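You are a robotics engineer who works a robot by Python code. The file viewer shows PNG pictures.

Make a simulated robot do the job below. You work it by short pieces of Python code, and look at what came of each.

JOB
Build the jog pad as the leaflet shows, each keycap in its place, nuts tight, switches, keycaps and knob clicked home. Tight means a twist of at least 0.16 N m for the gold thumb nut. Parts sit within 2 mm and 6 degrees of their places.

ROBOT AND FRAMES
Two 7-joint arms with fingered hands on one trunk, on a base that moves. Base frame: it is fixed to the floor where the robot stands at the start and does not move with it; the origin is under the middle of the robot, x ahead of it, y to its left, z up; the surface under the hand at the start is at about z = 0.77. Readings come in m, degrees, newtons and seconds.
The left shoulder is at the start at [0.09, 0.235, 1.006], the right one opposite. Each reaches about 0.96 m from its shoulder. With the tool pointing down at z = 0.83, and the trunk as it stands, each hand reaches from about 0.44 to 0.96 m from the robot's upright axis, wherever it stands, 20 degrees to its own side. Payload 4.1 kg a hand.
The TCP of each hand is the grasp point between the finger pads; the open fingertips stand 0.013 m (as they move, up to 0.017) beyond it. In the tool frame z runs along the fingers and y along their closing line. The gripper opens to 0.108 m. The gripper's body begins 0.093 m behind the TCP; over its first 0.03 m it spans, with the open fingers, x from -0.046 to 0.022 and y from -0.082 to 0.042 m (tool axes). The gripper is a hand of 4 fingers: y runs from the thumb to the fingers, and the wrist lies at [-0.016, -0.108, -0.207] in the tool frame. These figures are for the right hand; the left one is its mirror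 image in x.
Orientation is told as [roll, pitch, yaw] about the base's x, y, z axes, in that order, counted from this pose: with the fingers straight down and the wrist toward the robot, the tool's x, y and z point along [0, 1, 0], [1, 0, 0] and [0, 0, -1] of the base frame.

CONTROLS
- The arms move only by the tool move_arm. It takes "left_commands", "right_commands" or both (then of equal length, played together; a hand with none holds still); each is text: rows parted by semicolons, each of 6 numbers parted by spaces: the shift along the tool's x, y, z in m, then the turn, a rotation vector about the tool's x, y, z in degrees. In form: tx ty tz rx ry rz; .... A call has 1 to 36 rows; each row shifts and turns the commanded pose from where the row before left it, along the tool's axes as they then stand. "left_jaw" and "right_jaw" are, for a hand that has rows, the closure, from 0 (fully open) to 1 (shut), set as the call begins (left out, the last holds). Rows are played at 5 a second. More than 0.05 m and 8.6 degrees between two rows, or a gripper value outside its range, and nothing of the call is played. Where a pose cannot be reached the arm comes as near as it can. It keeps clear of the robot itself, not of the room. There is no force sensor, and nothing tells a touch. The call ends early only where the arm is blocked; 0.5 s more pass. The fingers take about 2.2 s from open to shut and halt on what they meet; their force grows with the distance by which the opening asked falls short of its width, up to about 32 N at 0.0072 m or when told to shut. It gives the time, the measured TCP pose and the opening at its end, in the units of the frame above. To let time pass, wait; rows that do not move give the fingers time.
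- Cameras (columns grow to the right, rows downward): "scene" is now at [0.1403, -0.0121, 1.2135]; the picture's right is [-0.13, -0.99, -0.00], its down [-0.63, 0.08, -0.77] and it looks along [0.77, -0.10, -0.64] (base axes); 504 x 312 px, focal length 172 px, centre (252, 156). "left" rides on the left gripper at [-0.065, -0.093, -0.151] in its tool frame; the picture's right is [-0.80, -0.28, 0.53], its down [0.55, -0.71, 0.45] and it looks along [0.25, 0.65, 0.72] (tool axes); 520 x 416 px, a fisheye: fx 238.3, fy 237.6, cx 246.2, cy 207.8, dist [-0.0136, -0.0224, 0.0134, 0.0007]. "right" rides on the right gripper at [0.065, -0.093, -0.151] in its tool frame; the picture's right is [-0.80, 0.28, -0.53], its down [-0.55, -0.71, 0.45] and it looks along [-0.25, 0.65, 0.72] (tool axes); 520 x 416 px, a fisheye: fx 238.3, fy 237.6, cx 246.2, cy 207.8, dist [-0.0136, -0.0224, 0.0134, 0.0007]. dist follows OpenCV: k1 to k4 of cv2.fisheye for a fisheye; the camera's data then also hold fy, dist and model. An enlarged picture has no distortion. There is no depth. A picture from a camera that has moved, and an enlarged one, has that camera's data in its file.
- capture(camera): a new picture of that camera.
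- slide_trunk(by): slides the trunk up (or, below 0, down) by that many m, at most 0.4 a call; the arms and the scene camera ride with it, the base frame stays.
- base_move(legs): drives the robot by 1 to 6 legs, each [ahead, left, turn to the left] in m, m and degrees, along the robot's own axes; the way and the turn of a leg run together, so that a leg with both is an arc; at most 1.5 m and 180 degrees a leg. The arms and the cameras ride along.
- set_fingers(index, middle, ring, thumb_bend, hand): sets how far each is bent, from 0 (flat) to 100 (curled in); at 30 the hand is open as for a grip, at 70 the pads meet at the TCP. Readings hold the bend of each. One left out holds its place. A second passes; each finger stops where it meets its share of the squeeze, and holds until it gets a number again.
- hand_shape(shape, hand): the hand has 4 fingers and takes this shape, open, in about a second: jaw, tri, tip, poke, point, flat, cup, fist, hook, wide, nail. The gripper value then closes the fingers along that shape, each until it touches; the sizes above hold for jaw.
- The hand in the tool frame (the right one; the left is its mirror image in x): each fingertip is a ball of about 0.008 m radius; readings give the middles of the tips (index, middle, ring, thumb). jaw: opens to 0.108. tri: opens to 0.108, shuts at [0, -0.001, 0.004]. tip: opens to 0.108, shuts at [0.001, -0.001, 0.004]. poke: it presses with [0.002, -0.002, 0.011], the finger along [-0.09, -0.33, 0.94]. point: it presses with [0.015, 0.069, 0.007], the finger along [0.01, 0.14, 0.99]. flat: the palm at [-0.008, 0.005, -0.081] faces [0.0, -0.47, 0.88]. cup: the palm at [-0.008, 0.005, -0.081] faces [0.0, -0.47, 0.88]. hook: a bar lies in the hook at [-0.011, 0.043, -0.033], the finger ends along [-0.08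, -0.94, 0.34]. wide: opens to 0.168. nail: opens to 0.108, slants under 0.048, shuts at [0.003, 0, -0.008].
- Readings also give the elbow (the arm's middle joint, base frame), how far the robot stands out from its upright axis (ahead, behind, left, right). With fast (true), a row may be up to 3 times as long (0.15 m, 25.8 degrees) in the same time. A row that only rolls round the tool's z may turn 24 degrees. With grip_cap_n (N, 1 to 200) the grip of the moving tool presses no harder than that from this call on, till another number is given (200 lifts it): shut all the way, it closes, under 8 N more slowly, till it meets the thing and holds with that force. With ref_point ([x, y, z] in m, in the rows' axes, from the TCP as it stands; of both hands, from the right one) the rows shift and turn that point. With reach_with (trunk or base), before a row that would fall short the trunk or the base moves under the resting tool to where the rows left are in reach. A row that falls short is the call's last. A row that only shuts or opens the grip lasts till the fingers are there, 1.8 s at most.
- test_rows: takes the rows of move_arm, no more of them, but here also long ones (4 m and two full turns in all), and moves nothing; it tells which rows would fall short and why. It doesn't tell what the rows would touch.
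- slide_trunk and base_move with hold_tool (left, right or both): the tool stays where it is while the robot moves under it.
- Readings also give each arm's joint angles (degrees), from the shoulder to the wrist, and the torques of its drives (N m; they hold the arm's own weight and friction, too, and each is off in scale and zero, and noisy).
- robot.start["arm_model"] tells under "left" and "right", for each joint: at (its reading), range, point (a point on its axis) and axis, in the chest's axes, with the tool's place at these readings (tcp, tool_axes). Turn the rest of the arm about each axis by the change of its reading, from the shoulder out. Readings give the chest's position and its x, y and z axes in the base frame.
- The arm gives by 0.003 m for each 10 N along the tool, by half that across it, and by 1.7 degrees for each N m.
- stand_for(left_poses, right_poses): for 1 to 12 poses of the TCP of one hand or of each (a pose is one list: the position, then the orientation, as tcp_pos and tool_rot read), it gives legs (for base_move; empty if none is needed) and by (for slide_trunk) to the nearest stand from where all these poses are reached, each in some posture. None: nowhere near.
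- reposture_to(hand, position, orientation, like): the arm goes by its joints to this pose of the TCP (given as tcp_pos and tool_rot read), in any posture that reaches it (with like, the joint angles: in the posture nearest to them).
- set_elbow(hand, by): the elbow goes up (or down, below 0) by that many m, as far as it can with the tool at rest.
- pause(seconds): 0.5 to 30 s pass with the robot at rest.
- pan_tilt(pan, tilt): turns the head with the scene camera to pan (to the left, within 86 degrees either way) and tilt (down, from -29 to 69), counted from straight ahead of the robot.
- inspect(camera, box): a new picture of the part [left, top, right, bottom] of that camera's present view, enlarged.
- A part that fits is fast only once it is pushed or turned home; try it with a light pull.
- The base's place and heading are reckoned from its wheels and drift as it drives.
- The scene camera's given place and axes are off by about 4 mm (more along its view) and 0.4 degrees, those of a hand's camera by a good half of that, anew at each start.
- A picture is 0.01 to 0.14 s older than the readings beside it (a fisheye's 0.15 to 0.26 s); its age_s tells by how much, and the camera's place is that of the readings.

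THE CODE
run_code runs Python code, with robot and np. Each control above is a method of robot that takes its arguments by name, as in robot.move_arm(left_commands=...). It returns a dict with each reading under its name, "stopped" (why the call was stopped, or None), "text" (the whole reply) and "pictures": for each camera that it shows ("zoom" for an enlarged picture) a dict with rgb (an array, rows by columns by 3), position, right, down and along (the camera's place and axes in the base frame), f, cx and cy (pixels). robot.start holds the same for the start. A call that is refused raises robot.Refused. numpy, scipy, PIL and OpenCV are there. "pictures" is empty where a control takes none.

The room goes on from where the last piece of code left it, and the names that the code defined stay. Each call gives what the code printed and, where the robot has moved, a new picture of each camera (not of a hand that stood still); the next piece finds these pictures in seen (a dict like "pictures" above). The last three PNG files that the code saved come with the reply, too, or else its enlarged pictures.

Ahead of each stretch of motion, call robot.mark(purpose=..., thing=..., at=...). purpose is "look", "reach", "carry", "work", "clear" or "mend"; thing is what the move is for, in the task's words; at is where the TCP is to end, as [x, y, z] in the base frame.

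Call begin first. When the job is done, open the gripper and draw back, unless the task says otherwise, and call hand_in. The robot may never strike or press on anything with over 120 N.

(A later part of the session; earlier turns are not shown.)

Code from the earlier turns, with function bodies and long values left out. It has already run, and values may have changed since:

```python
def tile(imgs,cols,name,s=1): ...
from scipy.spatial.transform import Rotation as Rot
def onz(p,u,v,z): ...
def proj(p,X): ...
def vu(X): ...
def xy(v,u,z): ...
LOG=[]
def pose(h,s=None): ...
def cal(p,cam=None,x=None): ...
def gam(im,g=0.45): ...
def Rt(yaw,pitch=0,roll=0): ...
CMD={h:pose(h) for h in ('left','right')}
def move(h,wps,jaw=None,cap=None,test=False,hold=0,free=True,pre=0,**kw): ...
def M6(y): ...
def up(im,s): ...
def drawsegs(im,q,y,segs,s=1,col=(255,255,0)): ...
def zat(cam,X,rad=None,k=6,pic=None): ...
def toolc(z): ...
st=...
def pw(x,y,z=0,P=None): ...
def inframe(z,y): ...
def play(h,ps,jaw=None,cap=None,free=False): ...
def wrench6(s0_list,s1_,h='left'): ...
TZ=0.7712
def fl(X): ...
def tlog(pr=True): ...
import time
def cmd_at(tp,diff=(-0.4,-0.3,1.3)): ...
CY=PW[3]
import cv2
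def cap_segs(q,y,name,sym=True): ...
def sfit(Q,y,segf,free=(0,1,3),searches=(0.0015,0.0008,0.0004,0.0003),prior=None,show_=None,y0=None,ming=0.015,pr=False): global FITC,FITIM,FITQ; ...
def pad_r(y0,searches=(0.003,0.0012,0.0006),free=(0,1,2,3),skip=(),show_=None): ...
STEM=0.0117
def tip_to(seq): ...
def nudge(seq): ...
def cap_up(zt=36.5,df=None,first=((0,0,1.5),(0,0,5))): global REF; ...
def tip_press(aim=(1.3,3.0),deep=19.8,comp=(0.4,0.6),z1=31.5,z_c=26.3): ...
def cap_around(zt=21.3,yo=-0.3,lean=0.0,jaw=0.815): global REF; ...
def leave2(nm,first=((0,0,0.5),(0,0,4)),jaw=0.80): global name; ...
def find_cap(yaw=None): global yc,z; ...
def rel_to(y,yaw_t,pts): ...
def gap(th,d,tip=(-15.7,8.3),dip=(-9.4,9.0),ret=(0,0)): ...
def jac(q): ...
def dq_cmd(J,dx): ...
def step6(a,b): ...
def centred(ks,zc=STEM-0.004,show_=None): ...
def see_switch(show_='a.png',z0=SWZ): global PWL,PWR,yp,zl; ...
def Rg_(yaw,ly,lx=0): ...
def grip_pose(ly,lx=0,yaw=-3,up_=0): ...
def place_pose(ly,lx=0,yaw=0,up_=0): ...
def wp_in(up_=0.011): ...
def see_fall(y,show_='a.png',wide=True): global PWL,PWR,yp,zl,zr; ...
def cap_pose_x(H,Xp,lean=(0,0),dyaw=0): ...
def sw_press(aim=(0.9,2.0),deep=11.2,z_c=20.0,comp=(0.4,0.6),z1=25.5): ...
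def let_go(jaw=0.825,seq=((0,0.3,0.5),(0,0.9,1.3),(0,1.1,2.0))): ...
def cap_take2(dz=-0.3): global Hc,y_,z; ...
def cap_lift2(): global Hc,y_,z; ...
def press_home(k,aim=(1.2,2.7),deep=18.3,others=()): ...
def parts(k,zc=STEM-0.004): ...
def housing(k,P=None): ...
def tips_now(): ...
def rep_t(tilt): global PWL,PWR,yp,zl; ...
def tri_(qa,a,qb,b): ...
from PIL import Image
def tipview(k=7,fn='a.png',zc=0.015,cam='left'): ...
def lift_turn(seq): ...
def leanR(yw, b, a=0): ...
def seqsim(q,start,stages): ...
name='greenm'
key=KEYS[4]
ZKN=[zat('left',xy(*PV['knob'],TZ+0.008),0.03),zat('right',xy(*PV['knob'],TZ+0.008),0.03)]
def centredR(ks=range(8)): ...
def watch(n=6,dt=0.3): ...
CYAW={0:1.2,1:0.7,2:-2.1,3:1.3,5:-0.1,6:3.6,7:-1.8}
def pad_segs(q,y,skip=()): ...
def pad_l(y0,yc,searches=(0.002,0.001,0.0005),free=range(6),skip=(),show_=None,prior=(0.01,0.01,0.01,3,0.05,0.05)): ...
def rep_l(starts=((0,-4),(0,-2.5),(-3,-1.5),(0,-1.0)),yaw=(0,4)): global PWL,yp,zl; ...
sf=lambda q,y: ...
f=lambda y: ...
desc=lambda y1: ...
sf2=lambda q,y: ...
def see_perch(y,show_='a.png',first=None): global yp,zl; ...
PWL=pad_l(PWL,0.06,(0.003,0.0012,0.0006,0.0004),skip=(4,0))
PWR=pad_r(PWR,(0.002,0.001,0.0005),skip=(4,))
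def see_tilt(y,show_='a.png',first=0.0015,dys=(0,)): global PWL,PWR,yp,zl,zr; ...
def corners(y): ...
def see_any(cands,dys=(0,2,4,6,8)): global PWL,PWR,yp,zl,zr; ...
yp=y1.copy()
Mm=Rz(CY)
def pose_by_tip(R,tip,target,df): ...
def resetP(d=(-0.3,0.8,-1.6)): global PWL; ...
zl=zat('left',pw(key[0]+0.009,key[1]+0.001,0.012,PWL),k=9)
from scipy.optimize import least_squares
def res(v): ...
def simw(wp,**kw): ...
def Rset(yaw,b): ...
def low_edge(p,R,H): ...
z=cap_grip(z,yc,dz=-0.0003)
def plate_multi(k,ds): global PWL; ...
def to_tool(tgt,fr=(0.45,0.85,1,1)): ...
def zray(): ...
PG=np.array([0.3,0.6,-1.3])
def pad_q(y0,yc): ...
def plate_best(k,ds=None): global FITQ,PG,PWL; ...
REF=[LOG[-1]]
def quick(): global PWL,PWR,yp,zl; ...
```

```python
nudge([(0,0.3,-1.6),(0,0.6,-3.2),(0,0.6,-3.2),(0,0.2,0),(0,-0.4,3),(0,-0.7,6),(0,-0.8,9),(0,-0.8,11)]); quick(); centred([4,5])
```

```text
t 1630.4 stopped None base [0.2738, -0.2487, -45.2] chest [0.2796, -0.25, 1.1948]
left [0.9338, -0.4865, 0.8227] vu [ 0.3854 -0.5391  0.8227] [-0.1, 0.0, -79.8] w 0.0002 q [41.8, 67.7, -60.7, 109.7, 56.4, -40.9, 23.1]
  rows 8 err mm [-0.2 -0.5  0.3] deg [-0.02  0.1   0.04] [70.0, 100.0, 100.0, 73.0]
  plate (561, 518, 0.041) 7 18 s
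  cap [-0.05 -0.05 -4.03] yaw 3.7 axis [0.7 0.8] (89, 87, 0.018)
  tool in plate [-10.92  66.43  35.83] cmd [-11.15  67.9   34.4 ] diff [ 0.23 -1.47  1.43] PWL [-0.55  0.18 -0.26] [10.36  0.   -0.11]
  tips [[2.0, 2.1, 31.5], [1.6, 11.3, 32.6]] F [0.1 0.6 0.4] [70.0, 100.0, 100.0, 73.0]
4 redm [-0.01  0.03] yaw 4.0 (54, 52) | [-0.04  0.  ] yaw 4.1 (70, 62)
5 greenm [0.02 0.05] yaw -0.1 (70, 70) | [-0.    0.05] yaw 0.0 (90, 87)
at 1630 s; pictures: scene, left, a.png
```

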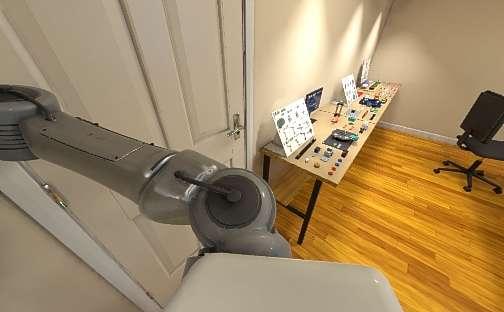

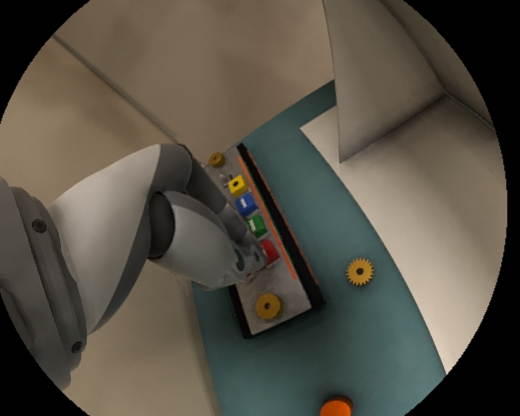

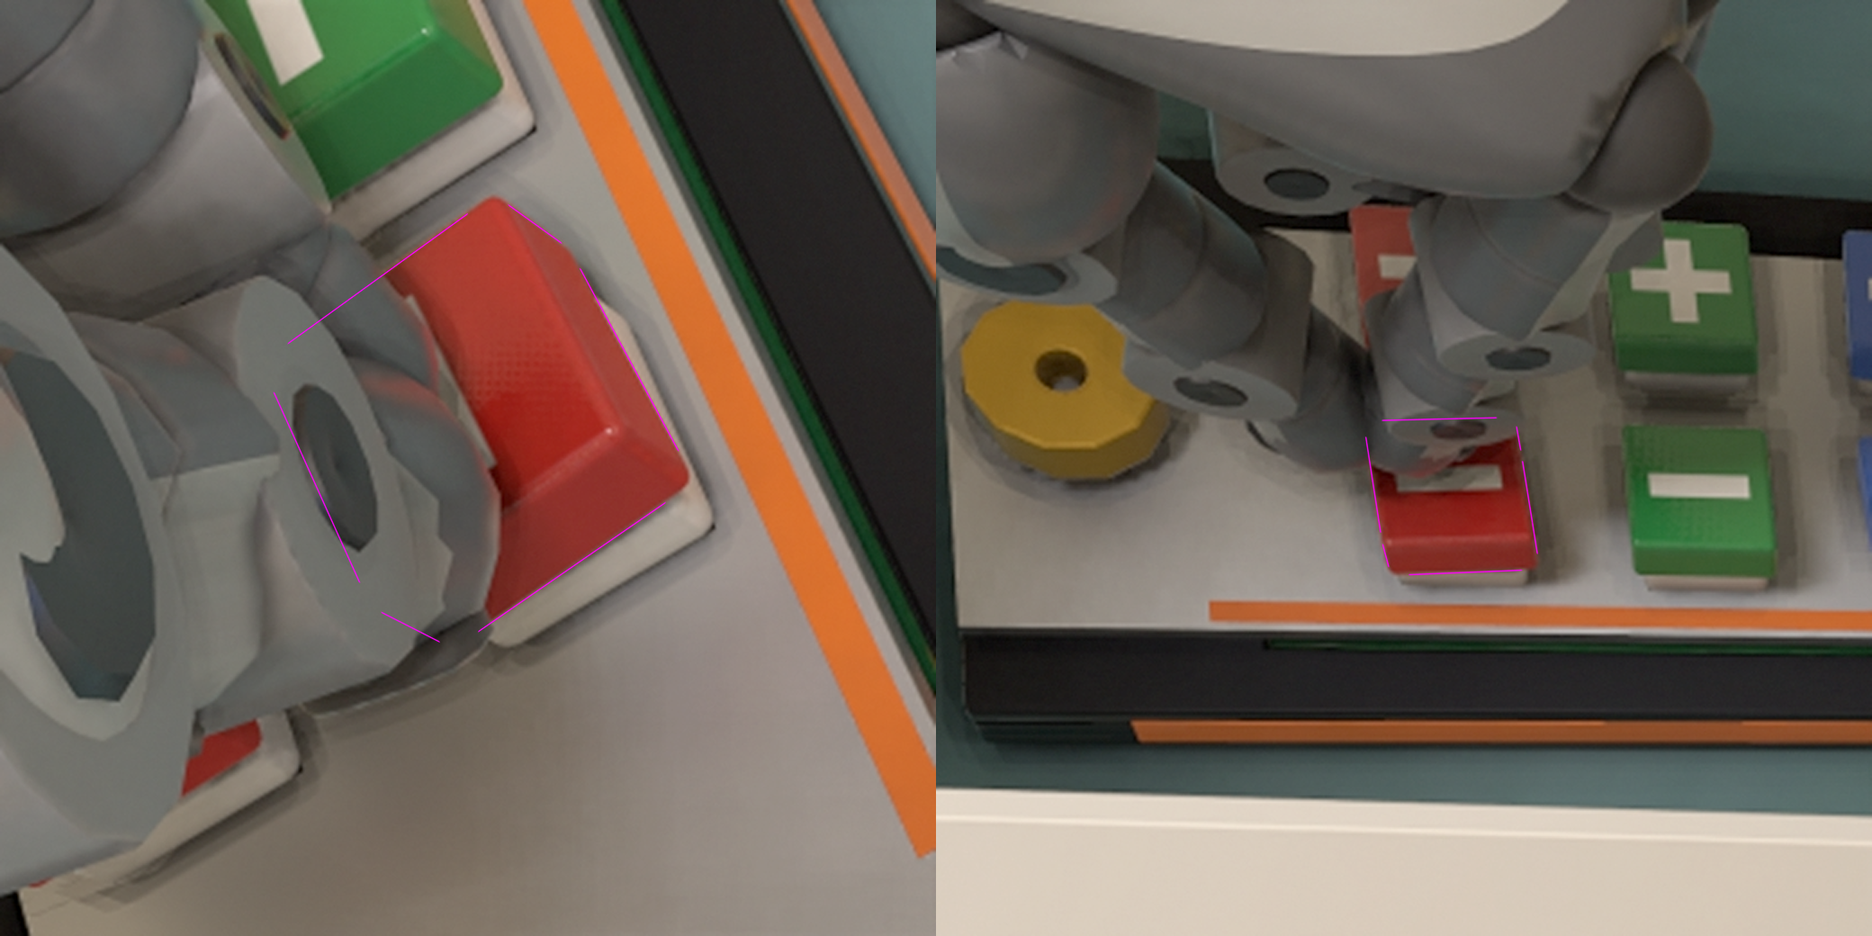

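```python
tip_to([(0.5,5.5,28.5),(0.2,6.4,25.5),(0.2,6.4,23.5)]);quick()
zk=zat('left',xy(0.374,-0.403,TZ+0.009),k=6); Image.fromarray(up(gam(zk['rgb'],0.8),2)).save('b.png'); print(len(ZKN))
```

```text
t 1631.5 stopped None base [0.2738, -0.2487, -45.2] chest [0.2797, -0.249, 1.1959]
left [0.9316, -0.4825, 0.8175] vu [ 0.3838 -0.5348  0.8175] [-0.1, -0.1, -79.8] w 0.0002 q [40.8, 67.7, -60.6, 109.8, 55.3, -40.4, 23.5]
  rows 3 err mm [ 0.2 -0.4  3.1] deg [-0.12  0.08  0.04] [70.0, 100.0, 100.0, 73.0]
  plate (547, 541, 0.057) 7 10 s
  cap [-0.02 -0.15 -4.18] yaw 3.5 axis [0.1 1.3] (78, 76, 0.028)
  tool in plate [-13.02  70.78  29.87] cmd [-12.95  72.2   26.4 ] diff [-0.07 -1.42  3.47] PWL [-1.54  0.57 -1.59] [10.14  0.14 -0.07]
  tips [[-0.3, 8.2, 25.7], [-0.5, 15.7, 26.7]] F [-0.2  1.2  4.9] [70.0, 100.0, 100.0, 73.0]
3
at 1631 s; pictures: scene, left, a.png, b.png
```

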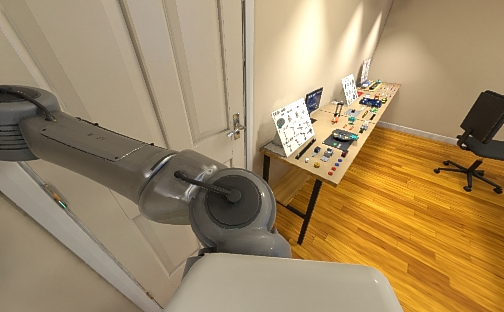

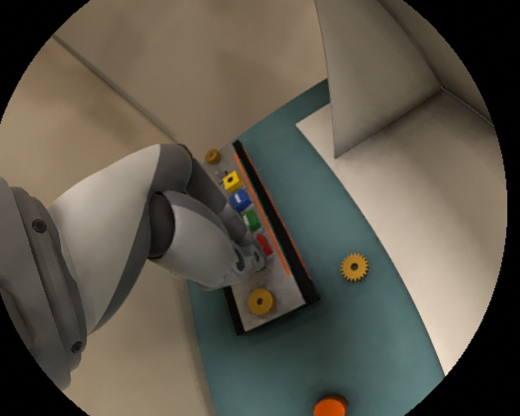

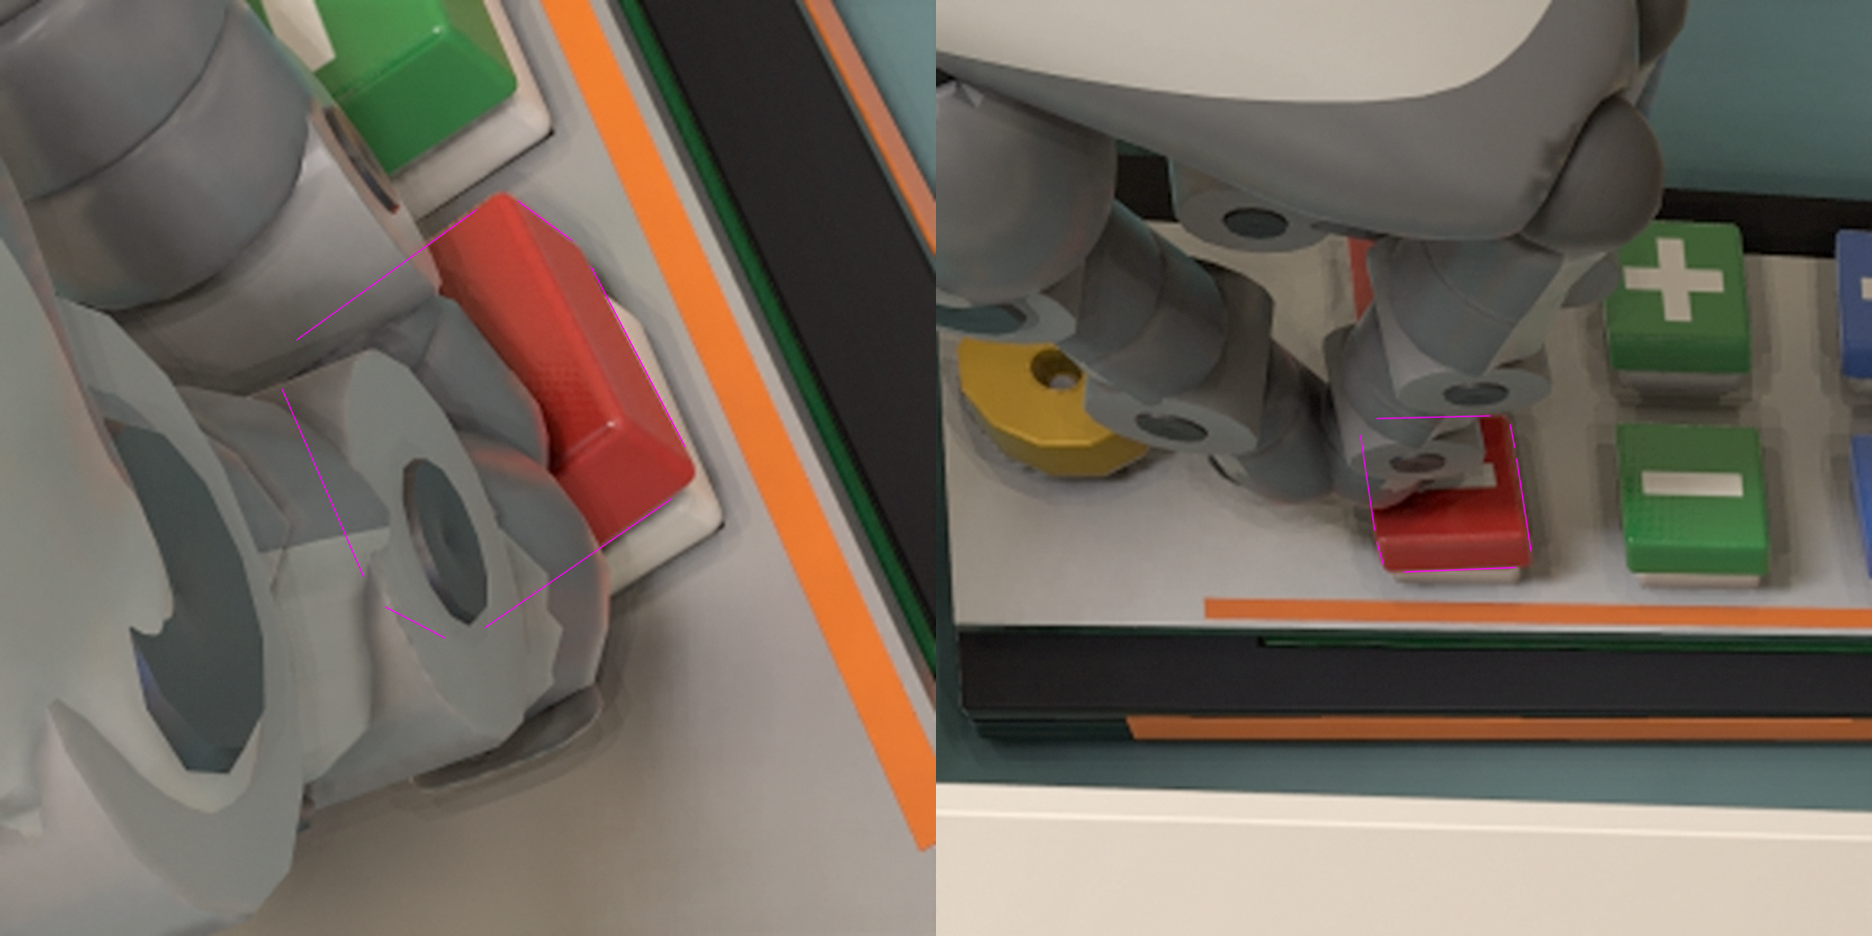

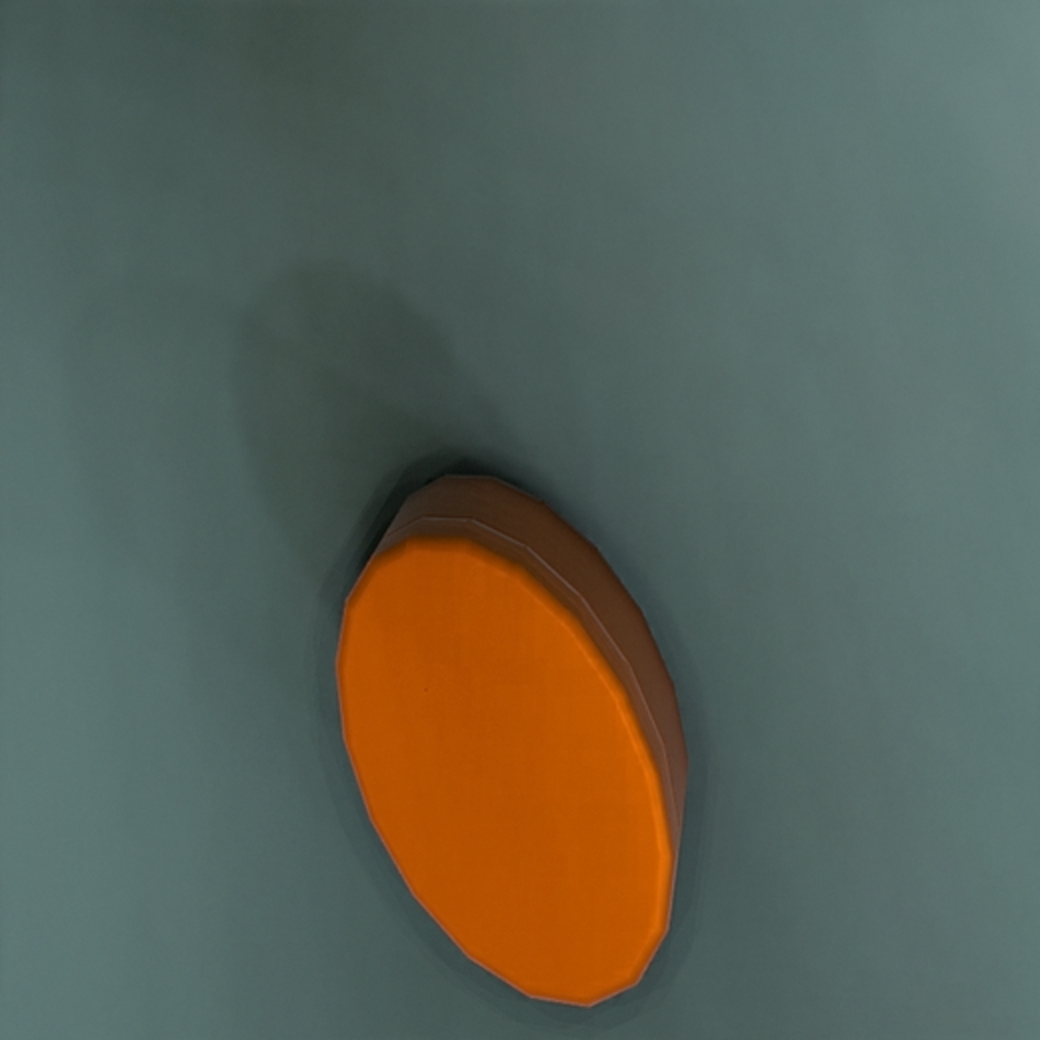

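```python
def kmask(rgb):
    f=cv2.GaussianBlur(rgb.astype(np.float32),(0,0),1.0);r,g,b=f[...,0],f[...,1],f[...,2]
    return ((r>1.28*g)&(r>1.55*b)&(g>0.2*r)&(r>25)).astype(np.uint8)
def kpts(q,c,n=260):
    m=cv2.morphologyEx(kmask(q['rgb']),cv2.MORPH_OPEN,np.ones((3,3),np.uint8));nl,lab,stt,cen=cv2.connectedComponentsWithStats(m);uv=proj(q,np.array([c]))[0]
    j=max(range(1,nl),key=lambda j:stt[j,4]/(1+(np.linalg.norm(cen[j]-uv)/120)**2));cs=max(cv2.findContours((lab==j).astype(np.uint8),cv2.RETR_EXTERNAL,cv2.CHAIN_APPROX_NONE)[0],key=len)[:,0].astype(float)
    H_,W_=m.shape;hull=cv2.convexHull(cs.astype(np.float32));k=np.array([abs(cv2.pointPolygonTest(hull,tuple(p),True))<1.5 for p in cs])&(cs.min(1)>2)&(cs[:,0]<W_-3)&(cs[:,1]<H_-3);cs=cs[k];cs=cs[::max(1,len(cs)//n)]
    D=q['along'][None]+((cs[:,0]+0.5-q['cx'])/q['f'])[:,None]*q['right'][None]+((cs[:,1]+0.5-q['cy'])/q['f'])[:,None]*q['down'][None]
    return cs,D/np.linalg.norm(D,axis=1)[:,None]
def ksdf(q,D,y,R_,H_,rr=0.0008):
    M=M6([0,0,0,0,y[4],y[5]]);o=(q['position']-y[:3])@M;d=D@M;t0=-((o-[0,0,H_/2])@d.T);T_=t0[:,None]+np.linspace(-0.016,0.016,129)[None];P=o+T_[...,None]*d[:,None]
    a=np.hypot(P[...,0],P[...,1])-R_+rr;b=abs(P[...,2]-H_/2)-H_/2+rr;return (np.minimum(np.maximum(a,b),0)+np.hypot(np.maximum(a,0),np.maximum(b,0))-rr).min(1)
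def kdraw(q,y,cs=None):
    im=up(gam(q['rgb'],0.75),2);t=np.linspace(0,2*np.pi,49);M=M6([0,0,0,0,y[4],y[5]])
    for h in (0,KH): cv2.polylines(im,[(proj(q,y[:3]+np.c_[KR*np.cos(t),KR*np.sin(t),np.full(49,h)]@M.T)*2).astype(np.int32)],False,(255,0,255),1,cv2.LINE_AA)
    if cs is not None:
        for p in cs: cv2.circle(im,(int(p[0]*2),int(p[1]*2)),1,(0,255,255),-1)
    return im
QK=[cal(z_) for z_ in ZKN+[zk]];c_=xy(0.374,-0.403,TZ);OB=[kpts(q,c_+[0,0,0.009]) for q in QK]
def res(v): return np.concatenate([ksdf(q,ob[1],np.r_[v[2+2*i:4+2*i],TZ,0,0,0],v[0],v[1]) for i,(q,ob) in enumerate(zip(QK,OB))])*1000
s=least_squares(res,np.r_[0.012,0.017,np.tile(c_[:2],len(QK))],x_scale=1e-3,diff_step=1e-5,loss='soft_l1',f_scale=0.3);KR,KH=s.x[:2];print(KR,KH,np.median(abs(s.fun)),[np.round(vu(np.r_[s.x[2+2*i:4+2*i],TZ]),4) for i in range(len(QK))])
tile([kdraw(q,np.r_[s.x[2+2*i:4+2*i],TZ,0,0,0],ob[0]) for i,(q,ob) in enumerate(zip(QK,OB))],2,'a.png',0.5)
```

```text
0.011725285320381472 0.016278806916835944 0.0817600098569931 [array([ 0.3755, -0.3964,  0.7712]), array([ 0.3767, -0.3975,  0.7712]), array([ 0.3788, -0.3969,  0.7712]), array([ 0.3748, -0.3975,  0.7712])]
at 1631 s; pictures: a.png
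```

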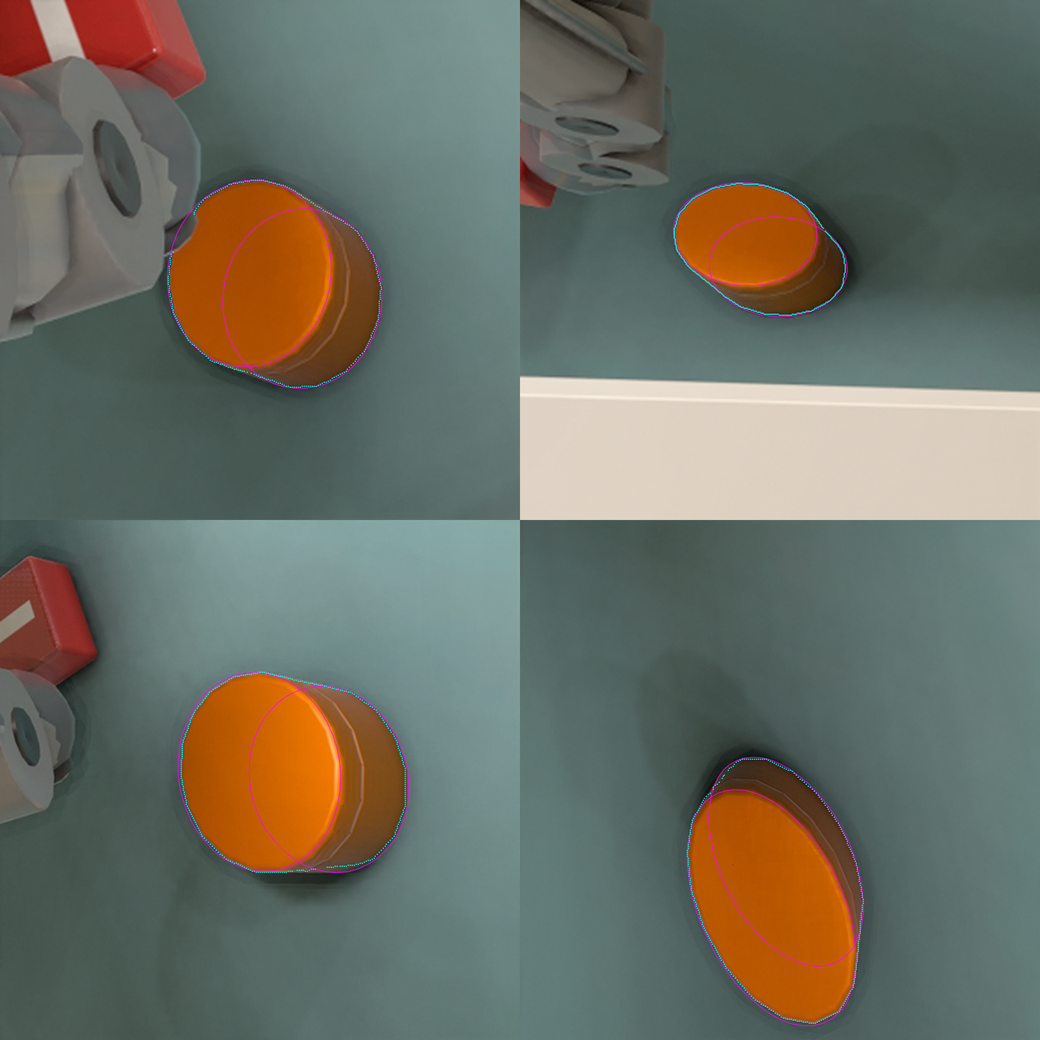

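```python
yk=np.r_[xy(0.376,-0.397,TZ),0,0,0];Rk=Rt(CY-97);WK=np.array([0,-0.0005,0.0005]);X=yk[:3]+[0,0,KH]-Rk@WK;p0,R0=CMD['left']
robot.mark(purpose='reach',thing='knob',at=fl(X))
play('left',[(p0+[0,0,0.004],R0),(p0+[0,0,0.010],R0)]);p0,R0=CMD['left']
wp=[(p0+[0,0,0.008]+Mm[:,1]*0.02,None),(X+[0,0,0.042]-Mm[:,1]*0.012,Rk),(X+[0,0,0.014],Rk)];t,o=simw(wp+[(X,Rk)],v=0.03,w=5,blend=0.012);print(t)
move('left',wp,v=0.03,w=5,blend=0.012,free=False,jaw=0.70,cap=5);REF=[LOG[-1]];time.sleep(0.4)
def knob_fit(Qs,y,free=(0,1),prior=None,show_='a.png'):
    OB=[kpts(q,y[:3]+[0,0,KH/2]) for q in Qs];y=np.array(y,float);y0=y.copy();free=list(free);sc=np.array([1e-3]*3+[1]*3)
    def f(x):
        yy=y0.copy();yy[free]=y0[free]+x*sc[free];o=[ksdf(q,ob[1],yy,KR,KH)*1000 for q,ob in zip(Qs,OB)]
        if prior is not None: o.append(0.3*x/np.array(prior)[free])
        return np.concatenate(o)
    x=np.zeros(len(free))
    for fs in (1.0,0.3,0.12): s=least_squares(f,x,loss='cauchy',f_scale=fs,diff_step=None,x_scale=1.0,jac='3-point');x=s.x
    y[free]=y0[free]+x*sc[free];print('  fit',len(s.fun),int((abs(s.fun)<0.2).sum()),'%.3f'%np.median(abs(s.fun)))
    if show_: tile([kdraw(q,y,ob[0]) for q,ob in zip(Qs,OB)],len(Qs),show_,0.8)
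    return y
def knob_tool(z,y):
    pt,Rt_=toolc(z);M=M6([0,0,0,0,y[4],y[5]]);return Rt_.T@(y[:3]+M@[0,0,KH]-pt),Rt_.T@M[:,2]
def knob_here():
    global z,yk
    z=zat('left',yk[:3]+[0,0,0.009],k=6.5);q=cal(z);yk[2]=TZ;yk=knob_fit([q],yk,show_=None);y2=knob_fit([q],yk,free=(0,1,2));print('  top in tool: by table',np.round(knob_tool(z,yk)[0]*1000,1),'by size',np.round(knob_tool(z,y2)[0]*1000,1),np.round(np.array(st['left_fingertips'])[[0,3]]*1000,1).tolist())
knob_here()
```

```text
t 1632.4 stopped None base [0.2738, -0.2487, -45.2] chest [0.2801, -0.2493, 1.1957]
left [0.9308, -0.4826, 0.8246] vu [ 0.383  -0.5348  0.8246] [0.0, 0.0, -79.8] w 0.0002 q [41.3, 68.3, -60.4, 110.6, 55.9, -41.1, 23.7]
  rows 2 err mm [-0.6 -0.5  0.2] deg [0.   0.   0.04] [70.0, 100.0, 100.0, 73.0]
rows 8 worst (0.052, 'leaf', 0, 0) end [ 28  84 -62 120  59 -26  12]
t 1634.5 stopped None base [0.2738, -0.2487, -45.2] chest [0.2801, -0.2487, 1.1958]
left [0.9048, -0.3476, 0.8027] vu [ 0.3751 -0.3975  0.8027] [0.1, -0.4, -86.6] w 0.0325 q [27.9, 84.9, -60.8, 121.1, 59.7, -25.8, 12.3]
  rows 8 err mm [-0.9 -0.2  0.7] deg [-0.39 -0.12  0.24] [58.0, 93.0, 95.0, 58.0]
  fit 437 424 0.063
  fit 437 430 0.051
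  top in tool: by table [-0.1 -3.1 13.8] by size [ 0.1 -2.8 14.4] [[-0.1, 23.2, 3.0], [2.2, -25.0, 2.4]]
at 1634 s; pictures: scene, left, a.png
```

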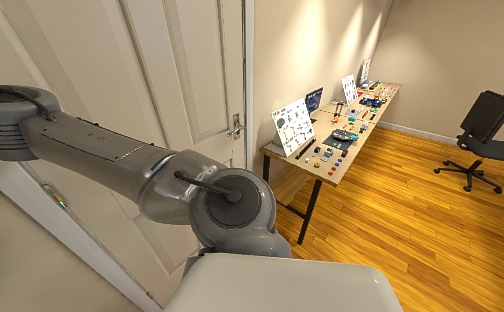

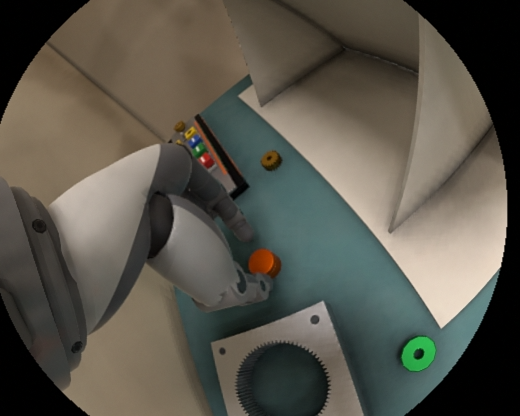

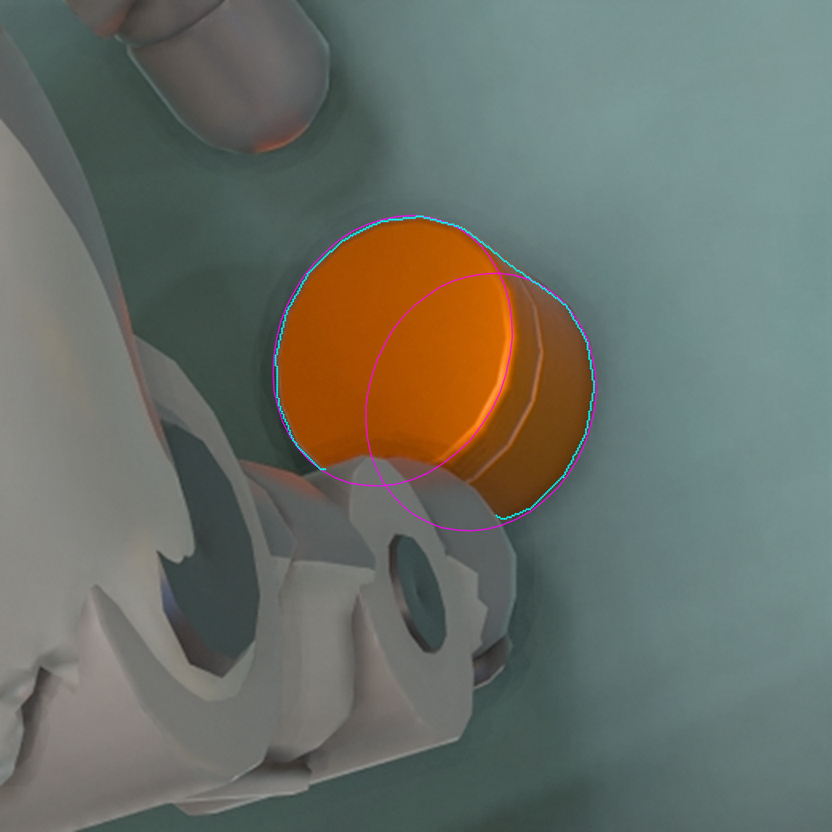

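```python
q=cal(robot.capture(camera='left')['pictures']['left'],'left');E=[vu(onz(q,u,v,TZ+0.025)) for u,v in ((324,302),(268,322),(212,344))];print(np.round(E,3),vu(yk[:3]))
gap=E[1][1]-vu(yk[:3])[1]
if gap>0.042:
    P_,_=knob_tool(z,yk);P_=P_+[0.0001,0.0002,0.0003];p0,R0=CMD['left'];d=R0@(P_-np.array([0.0003,-0.0007,-0.0002]))
    play('left',[(p0+np.r_[d[:2]*a,d[2]*b],R0) for a,b in ((0.6,0.3),(1,0.7),(1,0.93),(1,1))]);time.sleep(0.3);knob_here();print('F',np.round(wrench6(REF,st)[0][:3],1))
```

```text
[[ 0.345 -0.338  0.796]
 [ 0.386 -0.346  0.796]
 [ 0.439 -0.351  0.796]] [ 0.3751 -0.3965  0.7712]
t 1635.5 stopped None base [0.2738, -0.2487, -45.2] chest [0.2802, -0.2488, 1.1958]
left [0.9054, -0.3464, 0.7877] vu [ 0.3758 -0.3964  0.7877] [0.0, -0.4, -86.6] w 0.0325 q [26.8, 83.7, -61.1, 119.7, 58.5, -25.0, 12.0]
  rows 4 err mm [ 0.1 -1.2 -0. ] deg [-0.4  -0.02  0.24] [58.0, 93.0, 95.0, 58.0]
  fit 491 437 0.054
  fit 491 437 0.055
  top in tool: by table [ 1.4 -0.2  1.4] by size [ 1.4 -0.2  1.3] [[-0.1, 23.2, 3.0], [2.2, -25.0, 2.4]]
F [-0.9 -0.9 -1.1]
at 1636 s; pictures: scene, left, a.png
```

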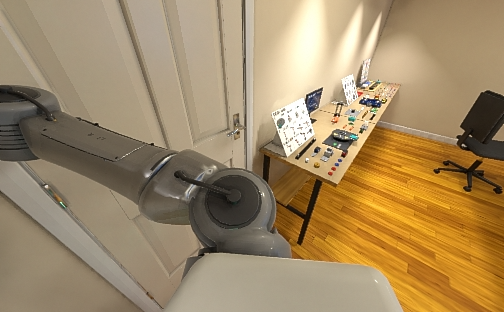

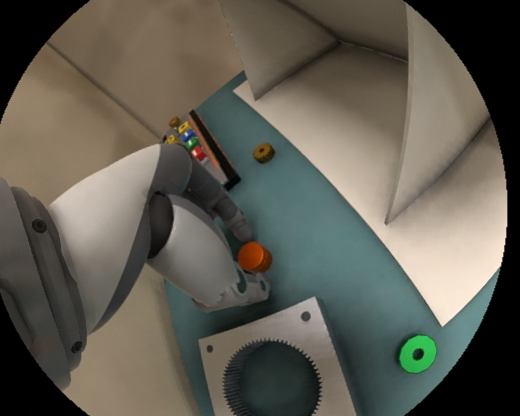

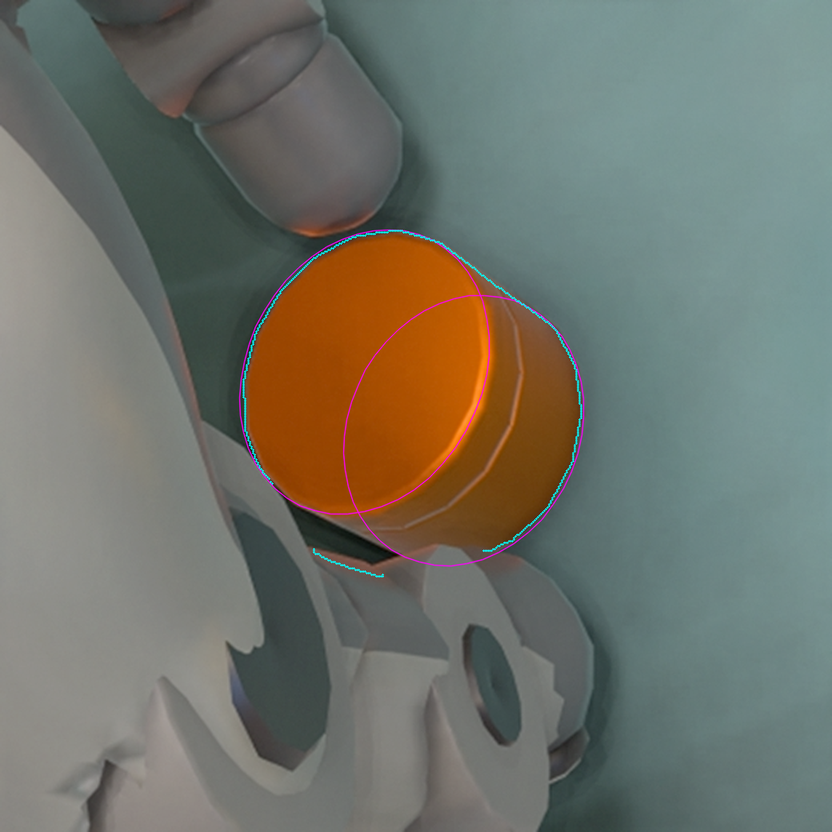

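```python
p0,R0=CMD['left'];d=R0@np.array([0.0011,0.0003,0.0013]);play('left',[(p0+d*0.7,R0)]+[(p0+d,R0)]*4,jaw=1.0,cap=6)
robot.mark(purpose='carry',thing='knob',at=fl(pw(0,-0.062,0.024)));p0,R0=CMD['left'];play('left',[(p0+[0,0,h/1000],R0) for h in (1.5,4,7)]);time.sleep(0.5)
def knob_held(H,show_='a.png'):
    p,R=pose('left');z=zat('left',p+R@(H[0]+[0,0,0.007]),k=6.5);pt,Rt_=toolc(z);a=Rt_@H[1];y=np.r_[pt+Rt_@H[0]-a*KH,0,np.degrees(a[0]),-np.degrees(a[1])]
    y=knob_fit([cal(z)],y,free=(0,1,2,4,5),prior=[3,3,3,1,4,4],show_=show_);H=knob_tool(z,y);print('  top in tool',np.round(H[0]*1000,1),'axis',np.round(np.degrees(H[1][:2]),1),np.round(np.array(st['left_fingertips'])[[0,3]]*1000,1).tolist());return H
HK=knob_held((np.array([0.0003,-0.0005,0.0]),np.array([0,0,-1.0])))
PWR=pad_r(PWR,(0.002,0.001,0.0005));zr=zat('right',pw(0,-0.062,0.006,PWR),k=24);qr=inframe(zr,PWR);im=up(gam(zr['rgb'],0.7),2);t=np.linspace(0,2*np.pi,33)
for h in (0,0.007,0.014): cv2.polylines(im,[(proj(qr,np.c_[0.003*np.cos(t),-0.062+0.003*np.sin(t),np.full(33,h)])*2).astype(np.int32)],False,(255,0,255),1,cv2.LINE_AA)
Image.fromarray(im).save('b.png')
```

```text
t 1637.0 stopped None base [0.2738, -0.2487, -45.2] chest [0.2801, -0.2487, 1.1957]
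left [0.906, -0.3465, 0.7856] vu [ 0.3764 -0.3966  0.7856] [0.1, -0.4, -86.6] w 0.0209 q [26.7, 83.5, -61.1, 119.4, 58.4, -24.9, 11.9]
  rows 5 err mm [-0.4 -1.  -0.8] deg [-0.39 -0.12  0.24] [62.0, 96.0, 98.0, 62.0]
t 1638.0 stopped None base [0.2738, -0.2487, -45.2] chest [0.2801, -0.2487, 1.1957]
left [0.9045, -0.3467, 0.794] vu [ 0.3749 -0.3966  0.794 ] [0.1, -0.4, -86.6] w 0.0208 q [27.3, 84.2, -61.0, 120.1, 59.2, -25.1, 11.8]
  rows 3 err mm [-1.9 -1.2  0.6] deg [-0.39 -0.12  0.24] [62.0, 100.0, 100.0, 62.0]
  fit 447 357 0.060
  top in tool [-0.3 -0.8 -1.1] axis [-0.8  1.7] [[-0.6, 18.2, 4.1], [-0.4, -17.8, 2.7]]
at 1638 s; pictures: scene, left, a.png, b.png
```

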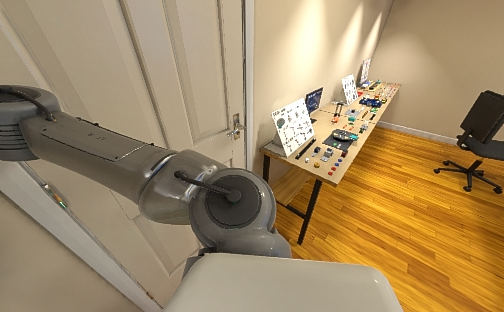

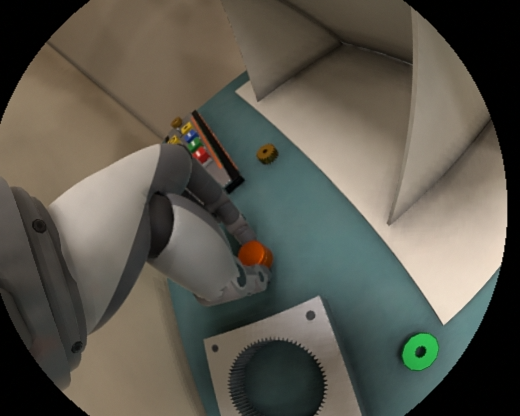

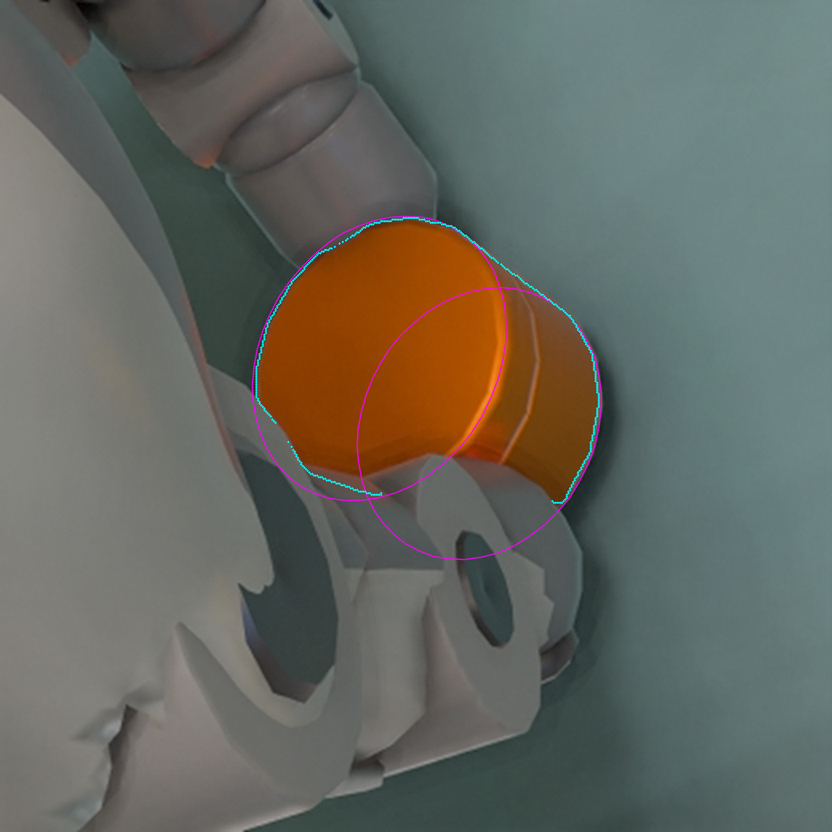

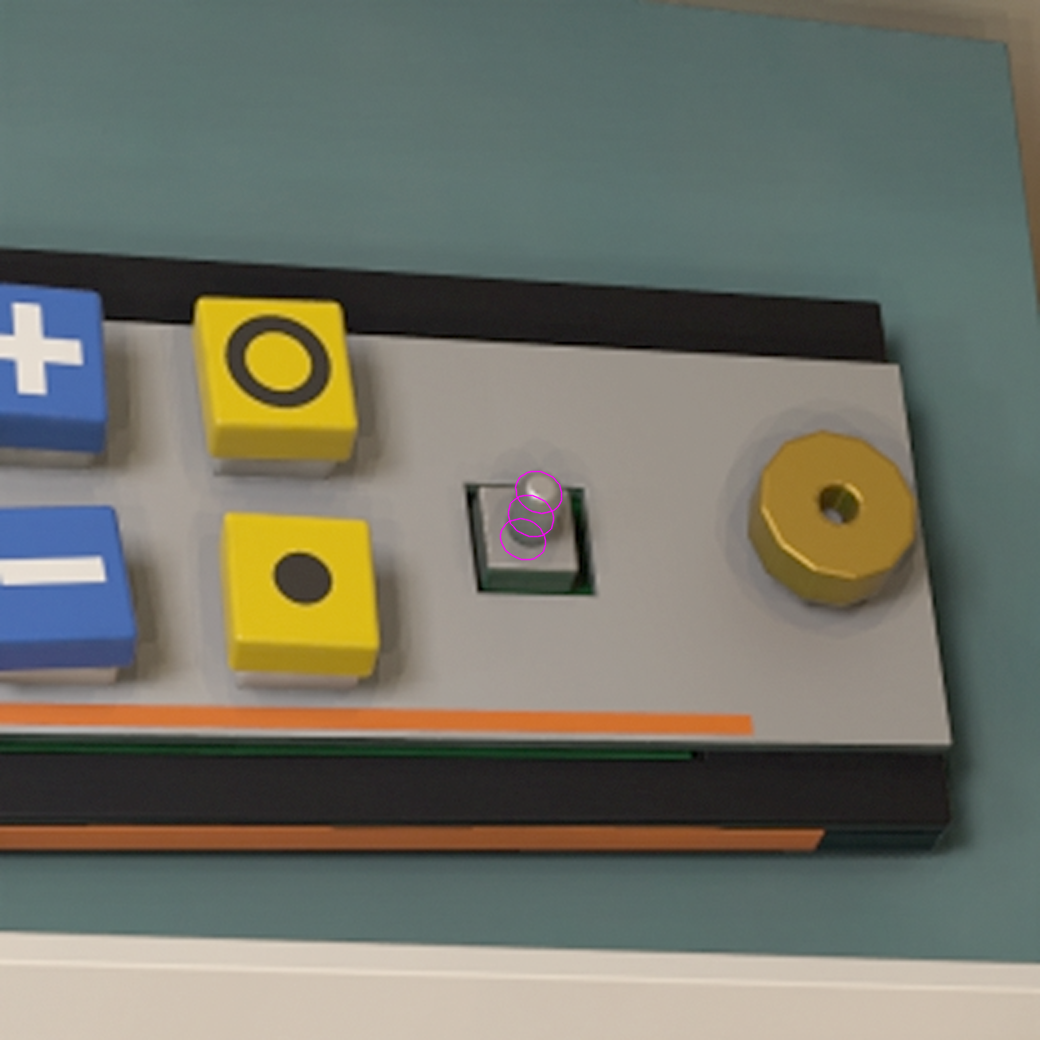

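```python
key=(0.0,-0.0625);K=np.r_[key,0]*1000;CYAW[4]=4.0
def knob_pose(H,Xp,df):
    R=Rt(CY-90);a=R@H[1];R=Rot.from_rotvec(np.cross(a,[0,0,1.])).as_matrix()@R
    return cmd_at(np.array(Xp,float)+[0,0,KH*1000]-Mm.T@R@H[0]*1000,np.array(df,float)),R
pg,Rg=knob_pose(HK,K+[0,0,27],(0,-1.5,1.3));p0,R0=CMD['left']
wp=[(np.r_[p0[:2],pg[2]+0.006],R0),(pg+[0,0,0.005]+Mm[:,1]*0.012,Rg),(pg,Rg)];t,o=simw(wp+[(pg-[0,0,0.032],Rg)],v=0.03,w=5,blend=0.012);print(t)
if float(t.split('(')[1].split(',')[0])>0.012 and 'short' not in t:
    move('left',wp,v=0.03,w=5,blend=0.012,free=False);REF=[LOG[-1]];time.sleep(0.5);plate_best(-1);print(np.round(PG,2),np.round(PWL[3:],2));HK=knob_held(HK,None)
    zl=zat('left',pw(*key,0.012,PWL),k=6);ql=inframe(zl,PWL);im=up(gam(zl['rgb'],0.7),2);t=np.linspace(0,2*np.pi,33)
    for h in (0.003,0.014): cv2.polylines(im,[(proj(ql,np.c_[0.003*np.cos(t),key[1]+0.003*np.sin(t),np.full(33,h)])*2).astype(np.int32)],False,(255,0,255),1,cv2.LINE_AA)
    drawsegs(im,ql,np.zeros(6),pad_segs(ql,np.zeros(6)),2,(0,255,255));Image.fromarray(im).save('a.png')
```

```text
rows 14 worst (0.048, 'back', 1, 11) end [ 52  49 -63  85  63 -41  14]
t 1641.1 stopped None base [0.2738, -0.2487, -45.2] chest [0.2801, -0.2508, 1.1954]
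left [0.9688, -0.6123, 0.8301] vu [ 0.4034 -0.6684  0.8301] [-0.8, -1.5, -79.9] w 0.0208 q [53.8, 51.9, -62.6, 88.5, 63.9, -43.2, 15.0]
  rows 13 err mm [ 0.7 -0.7  1.2] deg [ 0.18  0.03 -0.07] [62.0, 100.0, 100.0, 62.0]
  plate (1068, 937, 0.042) 7 20 s
[-0.4   1.14 -0.71] [10.28  0.03 -0.25]
  fit 365 117 0.442
  top in tool [-26.6 -23.5 -45.7] axis [-31.7  -9. ] [[-0.6, 18.2, 4.1], [-0.4, -17.8, 2.7]]
at 1641 s; pictures: scene, left, a.png
```

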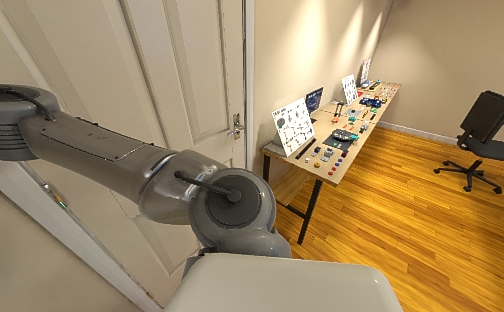

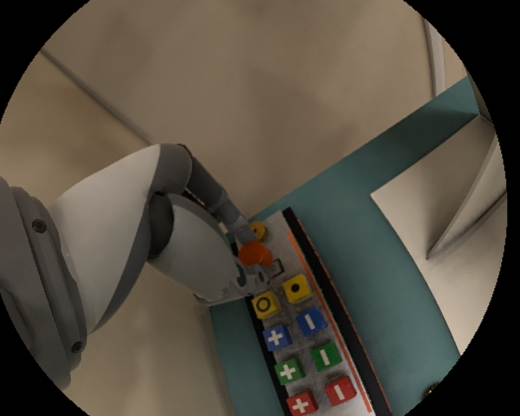

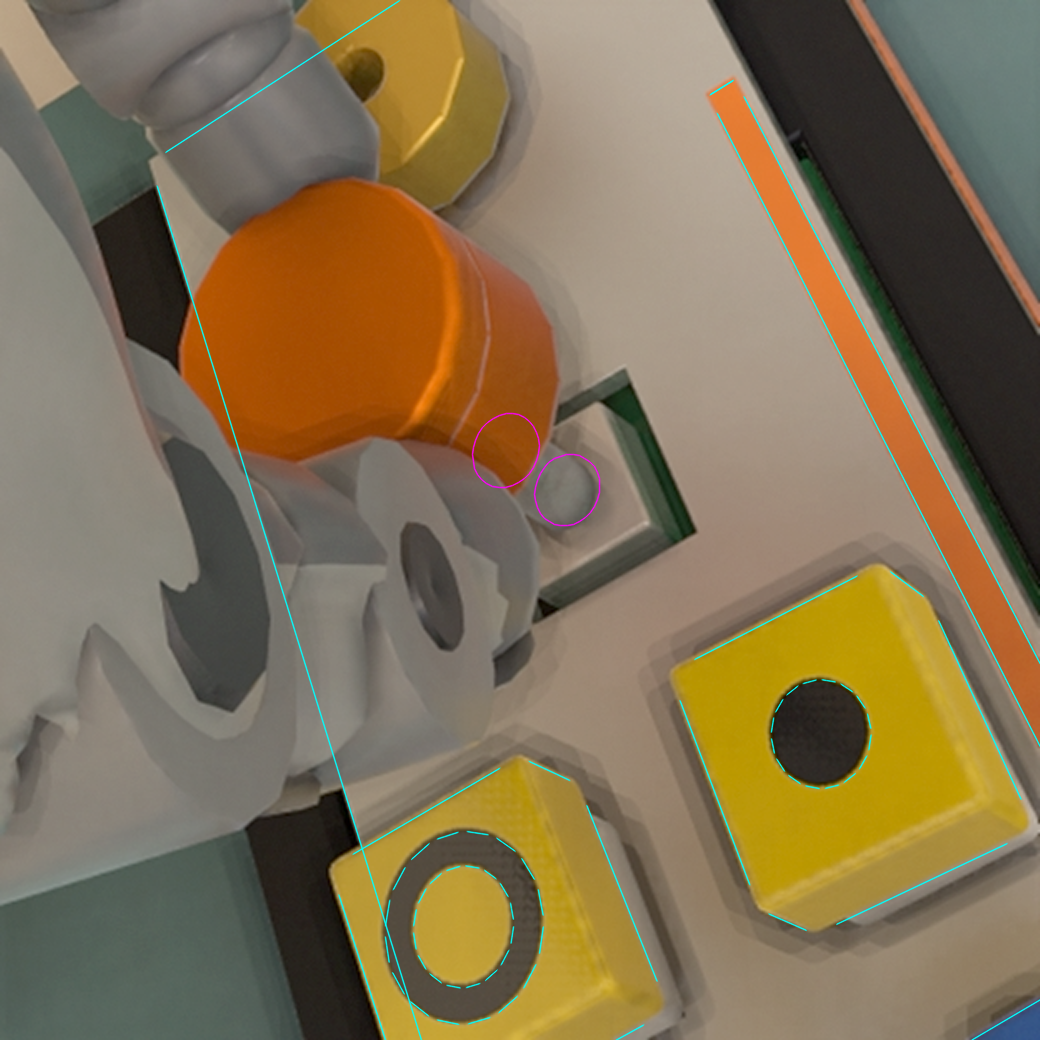

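```python
def kmask(rgb):
    f=cv2.GaussianBlur(rgb.astype(np.float32),(0,0),1.0);r,g,b=f[...,0],f[...,1],f[...,2]
    return ((r>1.55*g)&(r>1.9*b)&(g>0.17*r)&(r>25)).astype(np.uint8)
def rayq(q,u,v): d=q['along']+(u/2-q['cx'])/q['f']*q['right']+(v/2-q['cy'])/q['f']*q['down'];return d/np.linalg.norm(d)
def tri2(a,b):
    A=np.zeros((3,3));B=np.zeros(3)
    for q,uv in (a,b): d=rayq(q,*uv);N=np.eye(3)-np.outer(d,d);A+=N;B+=N@q['position']
    return np.linalg.solve(A,B)
for l,r in (((603,402),(575,570)),((648,522),(487,568)),((568,489),(531,527)),((626,369),(595,594)),((695,531),(477,592))): print(np.round(tri2((ql,l),(qr,r))*1000,1))
HK=(np.array([-0.0003,-0.0008,-0.0011]),np.array([-0.014,0.03,-1.0]));SH=14.0
def look_knob(plate=True,y=None):
    global PWR,zl,yp,HK
    time.sleep(0.3)
    if plate: plate_best(-1);PWR=pad_r(PWR,(0.002,0.001,0.0005))
    zl=zat('left',pw(*key,0.022,PWL),k=6.5);zr=zat('right',pw(*key,0.022,PWR),k=12);Q=[inframe(zl,PWL),inframe(zr,PWR)];held=y is None
    if held:
        pt,Rt_=toolc(zl);M=M6(PWL);a=M.T@Rt_@HK[1];y=np.r_[M.T@(pt+Rt_@HK[0]-PWL[:3])-a*KH,0,np.degrees(a[0]),-np.degrees(a[1])]
    yp=knob_fit(Q,y,free=(0,1,2,4,5),prior=[3,3,3,1,4,4]);a=M6([0,0,0,0,yp[4],yp[5]])[:,2]
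    if held: HK=(Rt_.T@(PWL[:3]+M@(yp[:3]+a*KH)-pt),Rt_.T@M@a)
    print('  KNOB underside',np.round(yp[:3]*1000-K,2),'axis',np.round(np.degrees(a[:2]),1),'top in tool',np.round(HK[0]*1000,1));tlog();print('  tips',np.round(tips_now(),1).tolist(),'F',np.round(wrench6(REF,st)[0][:3],1),st['left_bend'])
look_knob(False)
```

```text
[ -5.8 -67.8   3. ]
[ -5.7 -56.2   3.2]
[ -0.1 -62.4   3.5]
[ -8.2 -70.6   0.8]
[ -8.1 -54.9   0.6]
  fit 668 406 0.135
  KNOB underside [ 0.02  0.26 27.63] axis [ 0.3 -0.5] top in tool [-0.4 -0.9 -1.2]
  tool in plate [  0.48 -63.33  42.77] cmd [  0.33 -61.81  40.94] diff [ 0.14 -1.51  1.83] PWL [-0.4   1.14 -0.71] [10.28  0.03 -0.25]
  tips [[-0.2, -19.1, 39.1], [0.1, 16.9, 39.7]] F [0. 0. 0.] [62.0, 100.0, 100.0, 62.0]
at 1641 s; pictures: a.png
```

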